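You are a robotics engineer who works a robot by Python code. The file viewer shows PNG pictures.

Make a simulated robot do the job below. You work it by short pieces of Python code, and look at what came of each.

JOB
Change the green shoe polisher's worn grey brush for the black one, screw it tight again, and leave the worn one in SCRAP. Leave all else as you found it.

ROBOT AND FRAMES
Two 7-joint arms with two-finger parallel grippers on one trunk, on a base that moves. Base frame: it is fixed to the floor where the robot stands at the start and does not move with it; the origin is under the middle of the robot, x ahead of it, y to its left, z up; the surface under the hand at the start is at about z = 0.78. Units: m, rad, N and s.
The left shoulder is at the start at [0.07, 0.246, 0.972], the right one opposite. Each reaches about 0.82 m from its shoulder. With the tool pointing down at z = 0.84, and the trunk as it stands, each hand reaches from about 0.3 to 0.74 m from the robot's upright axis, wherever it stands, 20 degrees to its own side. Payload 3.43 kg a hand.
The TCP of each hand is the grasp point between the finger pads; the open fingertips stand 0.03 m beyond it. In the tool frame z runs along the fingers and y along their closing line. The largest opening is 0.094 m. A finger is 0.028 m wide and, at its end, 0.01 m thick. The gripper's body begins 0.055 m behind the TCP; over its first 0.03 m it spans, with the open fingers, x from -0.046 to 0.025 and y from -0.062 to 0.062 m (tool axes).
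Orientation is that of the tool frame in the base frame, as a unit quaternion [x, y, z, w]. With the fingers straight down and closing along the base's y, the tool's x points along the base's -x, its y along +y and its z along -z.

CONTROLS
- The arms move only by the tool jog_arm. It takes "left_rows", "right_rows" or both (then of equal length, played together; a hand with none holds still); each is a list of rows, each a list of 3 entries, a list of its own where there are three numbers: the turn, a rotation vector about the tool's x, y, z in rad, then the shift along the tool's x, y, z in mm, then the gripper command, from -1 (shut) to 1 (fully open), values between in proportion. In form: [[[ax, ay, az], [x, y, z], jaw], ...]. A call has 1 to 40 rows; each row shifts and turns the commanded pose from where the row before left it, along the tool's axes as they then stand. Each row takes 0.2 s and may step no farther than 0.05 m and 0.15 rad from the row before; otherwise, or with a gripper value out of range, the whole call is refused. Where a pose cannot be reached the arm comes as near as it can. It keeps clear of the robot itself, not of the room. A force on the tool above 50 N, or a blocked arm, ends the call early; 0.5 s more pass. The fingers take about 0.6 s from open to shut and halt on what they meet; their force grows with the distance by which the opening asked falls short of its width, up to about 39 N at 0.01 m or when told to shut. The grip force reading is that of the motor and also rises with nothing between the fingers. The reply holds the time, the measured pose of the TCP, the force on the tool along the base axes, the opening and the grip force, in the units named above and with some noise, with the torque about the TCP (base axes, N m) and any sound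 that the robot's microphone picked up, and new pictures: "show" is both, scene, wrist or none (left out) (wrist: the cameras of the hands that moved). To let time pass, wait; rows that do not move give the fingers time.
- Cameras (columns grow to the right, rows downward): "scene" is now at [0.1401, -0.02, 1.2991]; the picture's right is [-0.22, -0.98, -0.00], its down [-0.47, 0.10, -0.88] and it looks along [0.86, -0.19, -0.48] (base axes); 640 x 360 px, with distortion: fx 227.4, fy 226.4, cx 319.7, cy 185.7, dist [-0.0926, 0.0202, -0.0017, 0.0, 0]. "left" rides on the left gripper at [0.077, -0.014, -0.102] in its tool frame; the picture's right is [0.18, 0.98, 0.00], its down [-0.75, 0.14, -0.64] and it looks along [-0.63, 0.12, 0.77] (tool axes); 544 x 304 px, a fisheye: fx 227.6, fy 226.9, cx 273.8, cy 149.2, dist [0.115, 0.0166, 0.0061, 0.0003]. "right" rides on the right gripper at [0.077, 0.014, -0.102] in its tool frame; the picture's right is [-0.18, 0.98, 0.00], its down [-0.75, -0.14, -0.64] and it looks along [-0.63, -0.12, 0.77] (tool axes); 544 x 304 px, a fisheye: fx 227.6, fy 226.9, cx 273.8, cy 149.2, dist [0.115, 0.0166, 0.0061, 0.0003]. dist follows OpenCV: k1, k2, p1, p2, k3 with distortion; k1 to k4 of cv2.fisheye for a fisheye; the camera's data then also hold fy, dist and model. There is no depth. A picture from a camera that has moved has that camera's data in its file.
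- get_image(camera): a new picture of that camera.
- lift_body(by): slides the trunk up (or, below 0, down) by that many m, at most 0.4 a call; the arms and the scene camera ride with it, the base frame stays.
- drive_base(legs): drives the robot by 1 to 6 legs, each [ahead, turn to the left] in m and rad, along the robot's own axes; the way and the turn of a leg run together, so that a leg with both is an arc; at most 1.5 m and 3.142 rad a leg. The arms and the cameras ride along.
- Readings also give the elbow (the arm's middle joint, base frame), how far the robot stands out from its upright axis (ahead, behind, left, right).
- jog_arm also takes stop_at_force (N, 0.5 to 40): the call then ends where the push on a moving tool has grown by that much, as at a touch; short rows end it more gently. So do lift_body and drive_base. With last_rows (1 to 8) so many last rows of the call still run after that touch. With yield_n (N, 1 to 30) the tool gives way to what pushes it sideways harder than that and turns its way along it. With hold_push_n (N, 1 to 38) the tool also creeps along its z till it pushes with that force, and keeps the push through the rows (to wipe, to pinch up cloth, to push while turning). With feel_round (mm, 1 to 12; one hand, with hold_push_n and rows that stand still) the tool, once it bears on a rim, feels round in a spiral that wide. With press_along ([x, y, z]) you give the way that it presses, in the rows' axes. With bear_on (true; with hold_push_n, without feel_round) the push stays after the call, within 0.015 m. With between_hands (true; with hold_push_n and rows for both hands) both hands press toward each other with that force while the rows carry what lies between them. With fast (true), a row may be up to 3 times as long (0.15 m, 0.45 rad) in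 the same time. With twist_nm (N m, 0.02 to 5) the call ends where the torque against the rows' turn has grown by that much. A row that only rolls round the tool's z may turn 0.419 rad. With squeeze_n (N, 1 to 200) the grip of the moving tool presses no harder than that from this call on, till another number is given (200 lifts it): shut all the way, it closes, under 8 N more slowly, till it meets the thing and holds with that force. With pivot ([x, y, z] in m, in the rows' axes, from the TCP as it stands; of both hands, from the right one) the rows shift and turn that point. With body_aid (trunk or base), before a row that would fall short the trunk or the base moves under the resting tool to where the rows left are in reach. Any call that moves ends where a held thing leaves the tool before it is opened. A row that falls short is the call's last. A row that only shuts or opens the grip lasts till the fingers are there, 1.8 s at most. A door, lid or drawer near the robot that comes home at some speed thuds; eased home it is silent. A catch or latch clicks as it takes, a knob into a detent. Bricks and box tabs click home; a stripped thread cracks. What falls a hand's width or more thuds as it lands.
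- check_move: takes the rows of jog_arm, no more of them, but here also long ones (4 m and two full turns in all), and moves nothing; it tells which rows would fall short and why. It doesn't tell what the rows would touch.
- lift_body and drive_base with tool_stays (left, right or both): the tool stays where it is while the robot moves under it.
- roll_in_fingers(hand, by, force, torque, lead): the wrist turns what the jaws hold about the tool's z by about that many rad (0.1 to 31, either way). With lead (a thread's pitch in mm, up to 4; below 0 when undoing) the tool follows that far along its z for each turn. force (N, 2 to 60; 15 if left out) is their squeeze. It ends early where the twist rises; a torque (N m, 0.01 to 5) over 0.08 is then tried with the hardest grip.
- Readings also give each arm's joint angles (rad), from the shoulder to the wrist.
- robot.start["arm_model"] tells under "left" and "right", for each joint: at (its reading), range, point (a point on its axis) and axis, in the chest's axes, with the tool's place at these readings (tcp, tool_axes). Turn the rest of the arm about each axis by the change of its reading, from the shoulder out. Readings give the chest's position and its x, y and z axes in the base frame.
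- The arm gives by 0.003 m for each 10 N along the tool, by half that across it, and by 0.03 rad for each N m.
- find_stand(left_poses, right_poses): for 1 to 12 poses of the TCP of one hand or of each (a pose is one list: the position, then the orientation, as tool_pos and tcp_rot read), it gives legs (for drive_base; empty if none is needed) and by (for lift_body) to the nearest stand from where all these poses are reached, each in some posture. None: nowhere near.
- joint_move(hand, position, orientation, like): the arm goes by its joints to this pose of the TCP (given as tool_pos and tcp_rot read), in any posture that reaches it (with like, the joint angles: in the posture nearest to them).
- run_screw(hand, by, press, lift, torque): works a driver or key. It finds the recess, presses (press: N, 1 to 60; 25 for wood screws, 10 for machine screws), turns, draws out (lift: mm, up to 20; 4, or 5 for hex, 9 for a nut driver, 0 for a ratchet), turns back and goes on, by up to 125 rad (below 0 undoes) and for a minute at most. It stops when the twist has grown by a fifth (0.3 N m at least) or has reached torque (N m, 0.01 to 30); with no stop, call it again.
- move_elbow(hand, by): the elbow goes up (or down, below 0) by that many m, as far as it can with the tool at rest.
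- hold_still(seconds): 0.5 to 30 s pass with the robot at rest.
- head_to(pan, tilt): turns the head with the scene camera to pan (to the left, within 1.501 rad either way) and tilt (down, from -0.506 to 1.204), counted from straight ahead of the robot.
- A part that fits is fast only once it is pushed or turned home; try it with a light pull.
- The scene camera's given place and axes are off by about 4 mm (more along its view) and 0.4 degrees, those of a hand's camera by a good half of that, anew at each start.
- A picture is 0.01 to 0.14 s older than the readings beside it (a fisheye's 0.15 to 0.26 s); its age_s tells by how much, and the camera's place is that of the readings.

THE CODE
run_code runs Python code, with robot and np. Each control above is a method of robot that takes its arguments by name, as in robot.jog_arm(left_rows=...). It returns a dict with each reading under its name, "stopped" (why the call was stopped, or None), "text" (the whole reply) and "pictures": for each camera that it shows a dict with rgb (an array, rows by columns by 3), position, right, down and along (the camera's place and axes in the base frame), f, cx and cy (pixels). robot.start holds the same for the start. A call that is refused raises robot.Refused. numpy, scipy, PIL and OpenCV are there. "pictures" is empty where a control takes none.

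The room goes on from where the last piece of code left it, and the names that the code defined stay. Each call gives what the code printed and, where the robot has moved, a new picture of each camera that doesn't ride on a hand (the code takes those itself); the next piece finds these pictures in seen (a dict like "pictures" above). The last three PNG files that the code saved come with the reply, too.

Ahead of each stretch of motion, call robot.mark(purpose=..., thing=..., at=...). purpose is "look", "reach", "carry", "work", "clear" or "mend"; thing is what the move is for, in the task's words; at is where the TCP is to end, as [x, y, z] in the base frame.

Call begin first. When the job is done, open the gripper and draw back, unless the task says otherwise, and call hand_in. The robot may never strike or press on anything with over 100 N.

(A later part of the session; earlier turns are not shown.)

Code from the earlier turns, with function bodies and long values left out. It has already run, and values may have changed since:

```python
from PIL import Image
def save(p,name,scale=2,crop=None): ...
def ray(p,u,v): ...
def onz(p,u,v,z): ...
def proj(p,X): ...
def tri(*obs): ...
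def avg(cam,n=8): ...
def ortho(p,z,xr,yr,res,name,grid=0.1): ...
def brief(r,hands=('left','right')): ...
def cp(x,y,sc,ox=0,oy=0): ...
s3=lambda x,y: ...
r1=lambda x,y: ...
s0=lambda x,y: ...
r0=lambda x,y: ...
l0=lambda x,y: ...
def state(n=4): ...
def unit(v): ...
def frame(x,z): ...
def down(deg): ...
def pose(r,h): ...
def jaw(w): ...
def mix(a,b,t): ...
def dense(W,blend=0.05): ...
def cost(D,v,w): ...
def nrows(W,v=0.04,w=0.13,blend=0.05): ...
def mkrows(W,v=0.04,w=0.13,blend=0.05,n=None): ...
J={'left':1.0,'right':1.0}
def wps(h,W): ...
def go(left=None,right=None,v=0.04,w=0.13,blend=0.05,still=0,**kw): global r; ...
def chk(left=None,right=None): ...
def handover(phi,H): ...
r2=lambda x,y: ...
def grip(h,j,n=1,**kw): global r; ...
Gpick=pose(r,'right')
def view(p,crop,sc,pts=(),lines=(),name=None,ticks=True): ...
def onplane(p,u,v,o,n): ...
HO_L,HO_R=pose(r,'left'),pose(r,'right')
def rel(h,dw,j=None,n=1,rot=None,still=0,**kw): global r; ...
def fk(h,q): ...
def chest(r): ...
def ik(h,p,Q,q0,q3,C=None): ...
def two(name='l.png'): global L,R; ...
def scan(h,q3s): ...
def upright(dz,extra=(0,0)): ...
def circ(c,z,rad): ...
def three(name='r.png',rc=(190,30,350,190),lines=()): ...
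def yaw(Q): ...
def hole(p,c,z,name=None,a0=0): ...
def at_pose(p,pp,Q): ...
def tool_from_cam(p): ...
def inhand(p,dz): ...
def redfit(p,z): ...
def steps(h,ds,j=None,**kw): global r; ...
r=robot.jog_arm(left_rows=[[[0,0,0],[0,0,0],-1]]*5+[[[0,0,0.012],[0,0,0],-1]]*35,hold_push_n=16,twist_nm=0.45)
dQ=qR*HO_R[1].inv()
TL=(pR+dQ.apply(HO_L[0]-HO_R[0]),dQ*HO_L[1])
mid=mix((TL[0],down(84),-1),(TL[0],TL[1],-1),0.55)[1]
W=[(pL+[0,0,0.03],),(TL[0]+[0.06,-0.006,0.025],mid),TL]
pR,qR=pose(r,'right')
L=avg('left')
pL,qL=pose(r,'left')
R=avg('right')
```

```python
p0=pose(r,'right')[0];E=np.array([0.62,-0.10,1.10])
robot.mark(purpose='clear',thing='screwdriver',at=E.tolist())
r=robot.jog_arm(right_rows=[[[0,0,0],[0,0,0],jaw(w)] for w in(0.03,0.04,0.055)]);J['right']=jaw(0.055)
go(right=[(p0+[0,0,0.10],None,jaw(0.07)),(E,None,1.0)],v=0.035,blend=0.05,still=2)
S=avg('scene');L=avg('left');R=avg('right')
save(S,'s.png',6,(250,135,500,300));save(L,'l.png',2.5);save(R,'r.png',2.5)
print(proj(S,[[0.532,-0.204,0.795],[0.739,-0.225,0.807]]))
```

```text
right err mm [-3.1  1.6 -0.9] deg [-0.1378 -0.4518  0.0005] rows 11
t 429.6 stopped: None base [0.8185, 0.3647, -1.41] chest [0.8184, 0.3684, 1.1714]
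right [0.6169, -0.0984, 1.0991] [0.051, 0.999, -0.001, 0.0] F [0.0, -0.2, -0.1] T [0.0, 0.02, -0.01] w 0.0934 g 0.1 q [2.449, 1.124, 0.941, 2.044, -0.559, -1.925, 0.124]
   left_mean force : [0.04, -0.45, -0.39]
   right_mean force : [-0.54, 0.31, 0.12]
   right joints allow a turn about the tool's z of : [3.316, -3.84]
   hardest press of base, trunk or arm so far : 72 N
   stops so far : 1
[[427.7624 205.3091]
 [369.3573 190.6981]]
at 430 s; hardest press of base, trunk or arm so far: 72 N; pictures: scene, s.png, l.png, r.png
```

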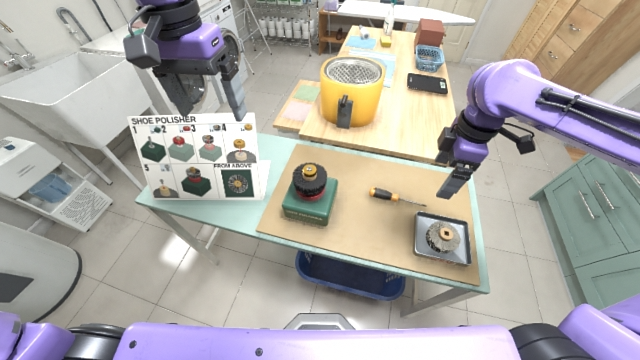

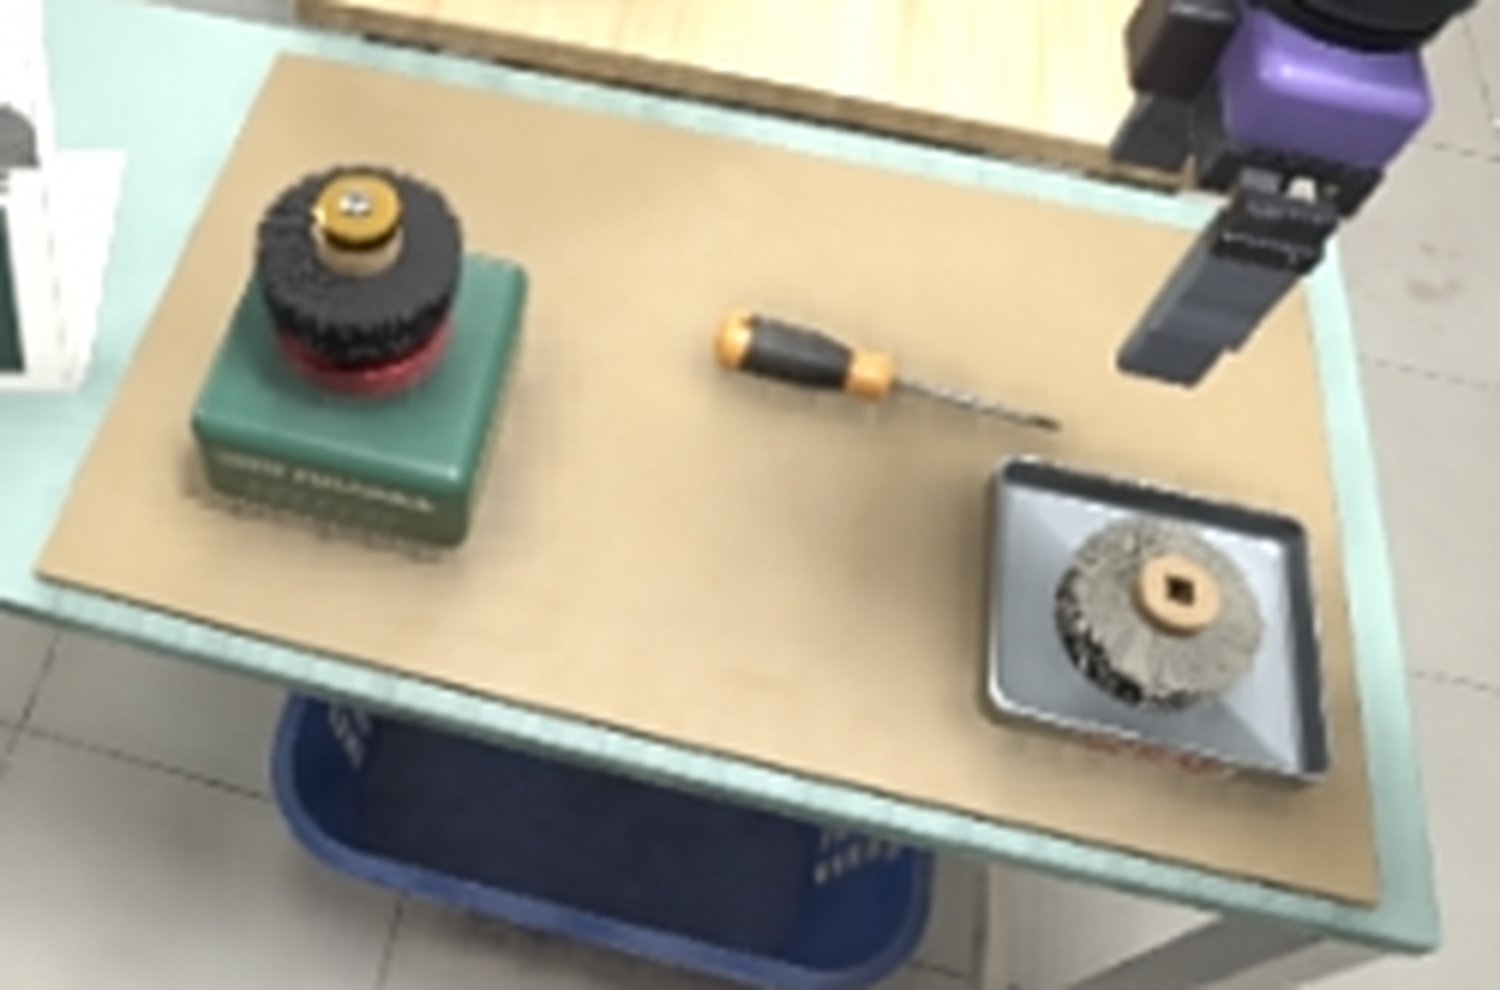

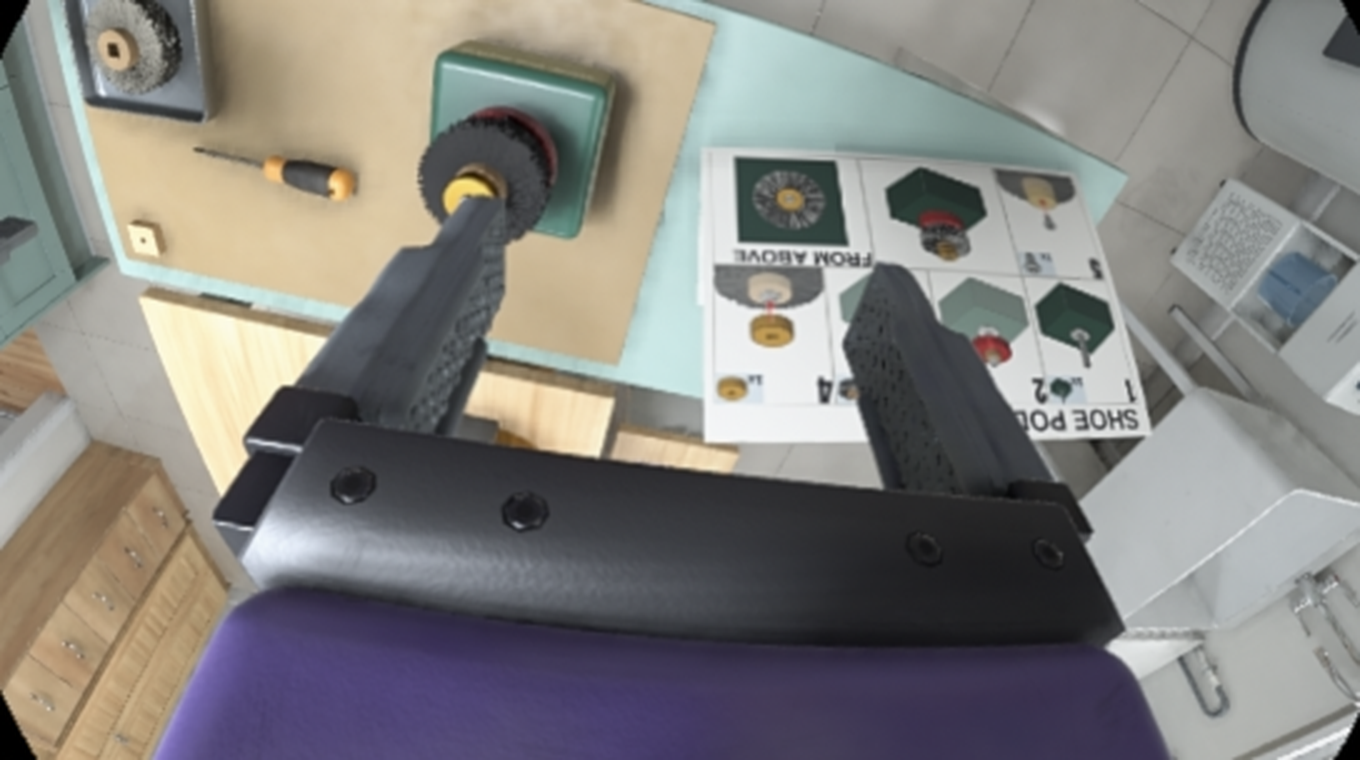

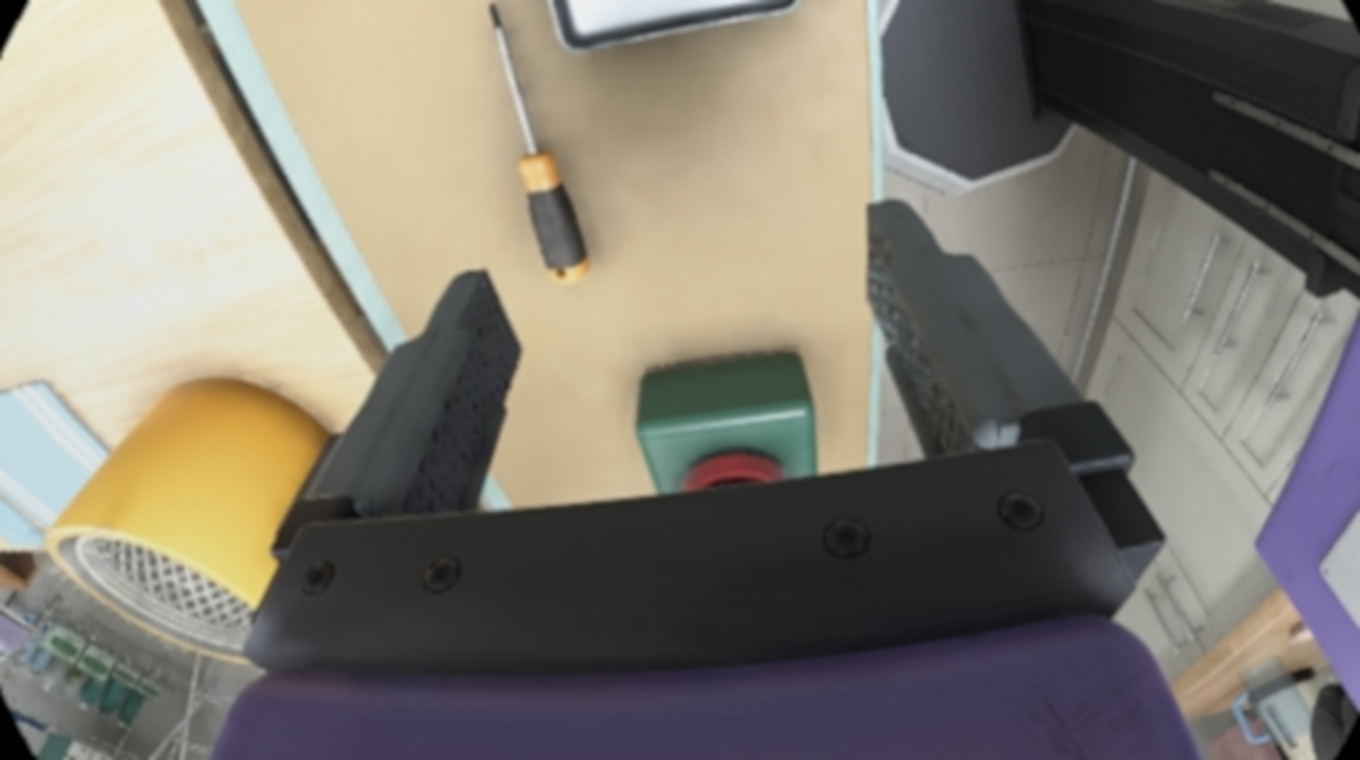

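Request:
hand_in()

```text
Handed in.
```

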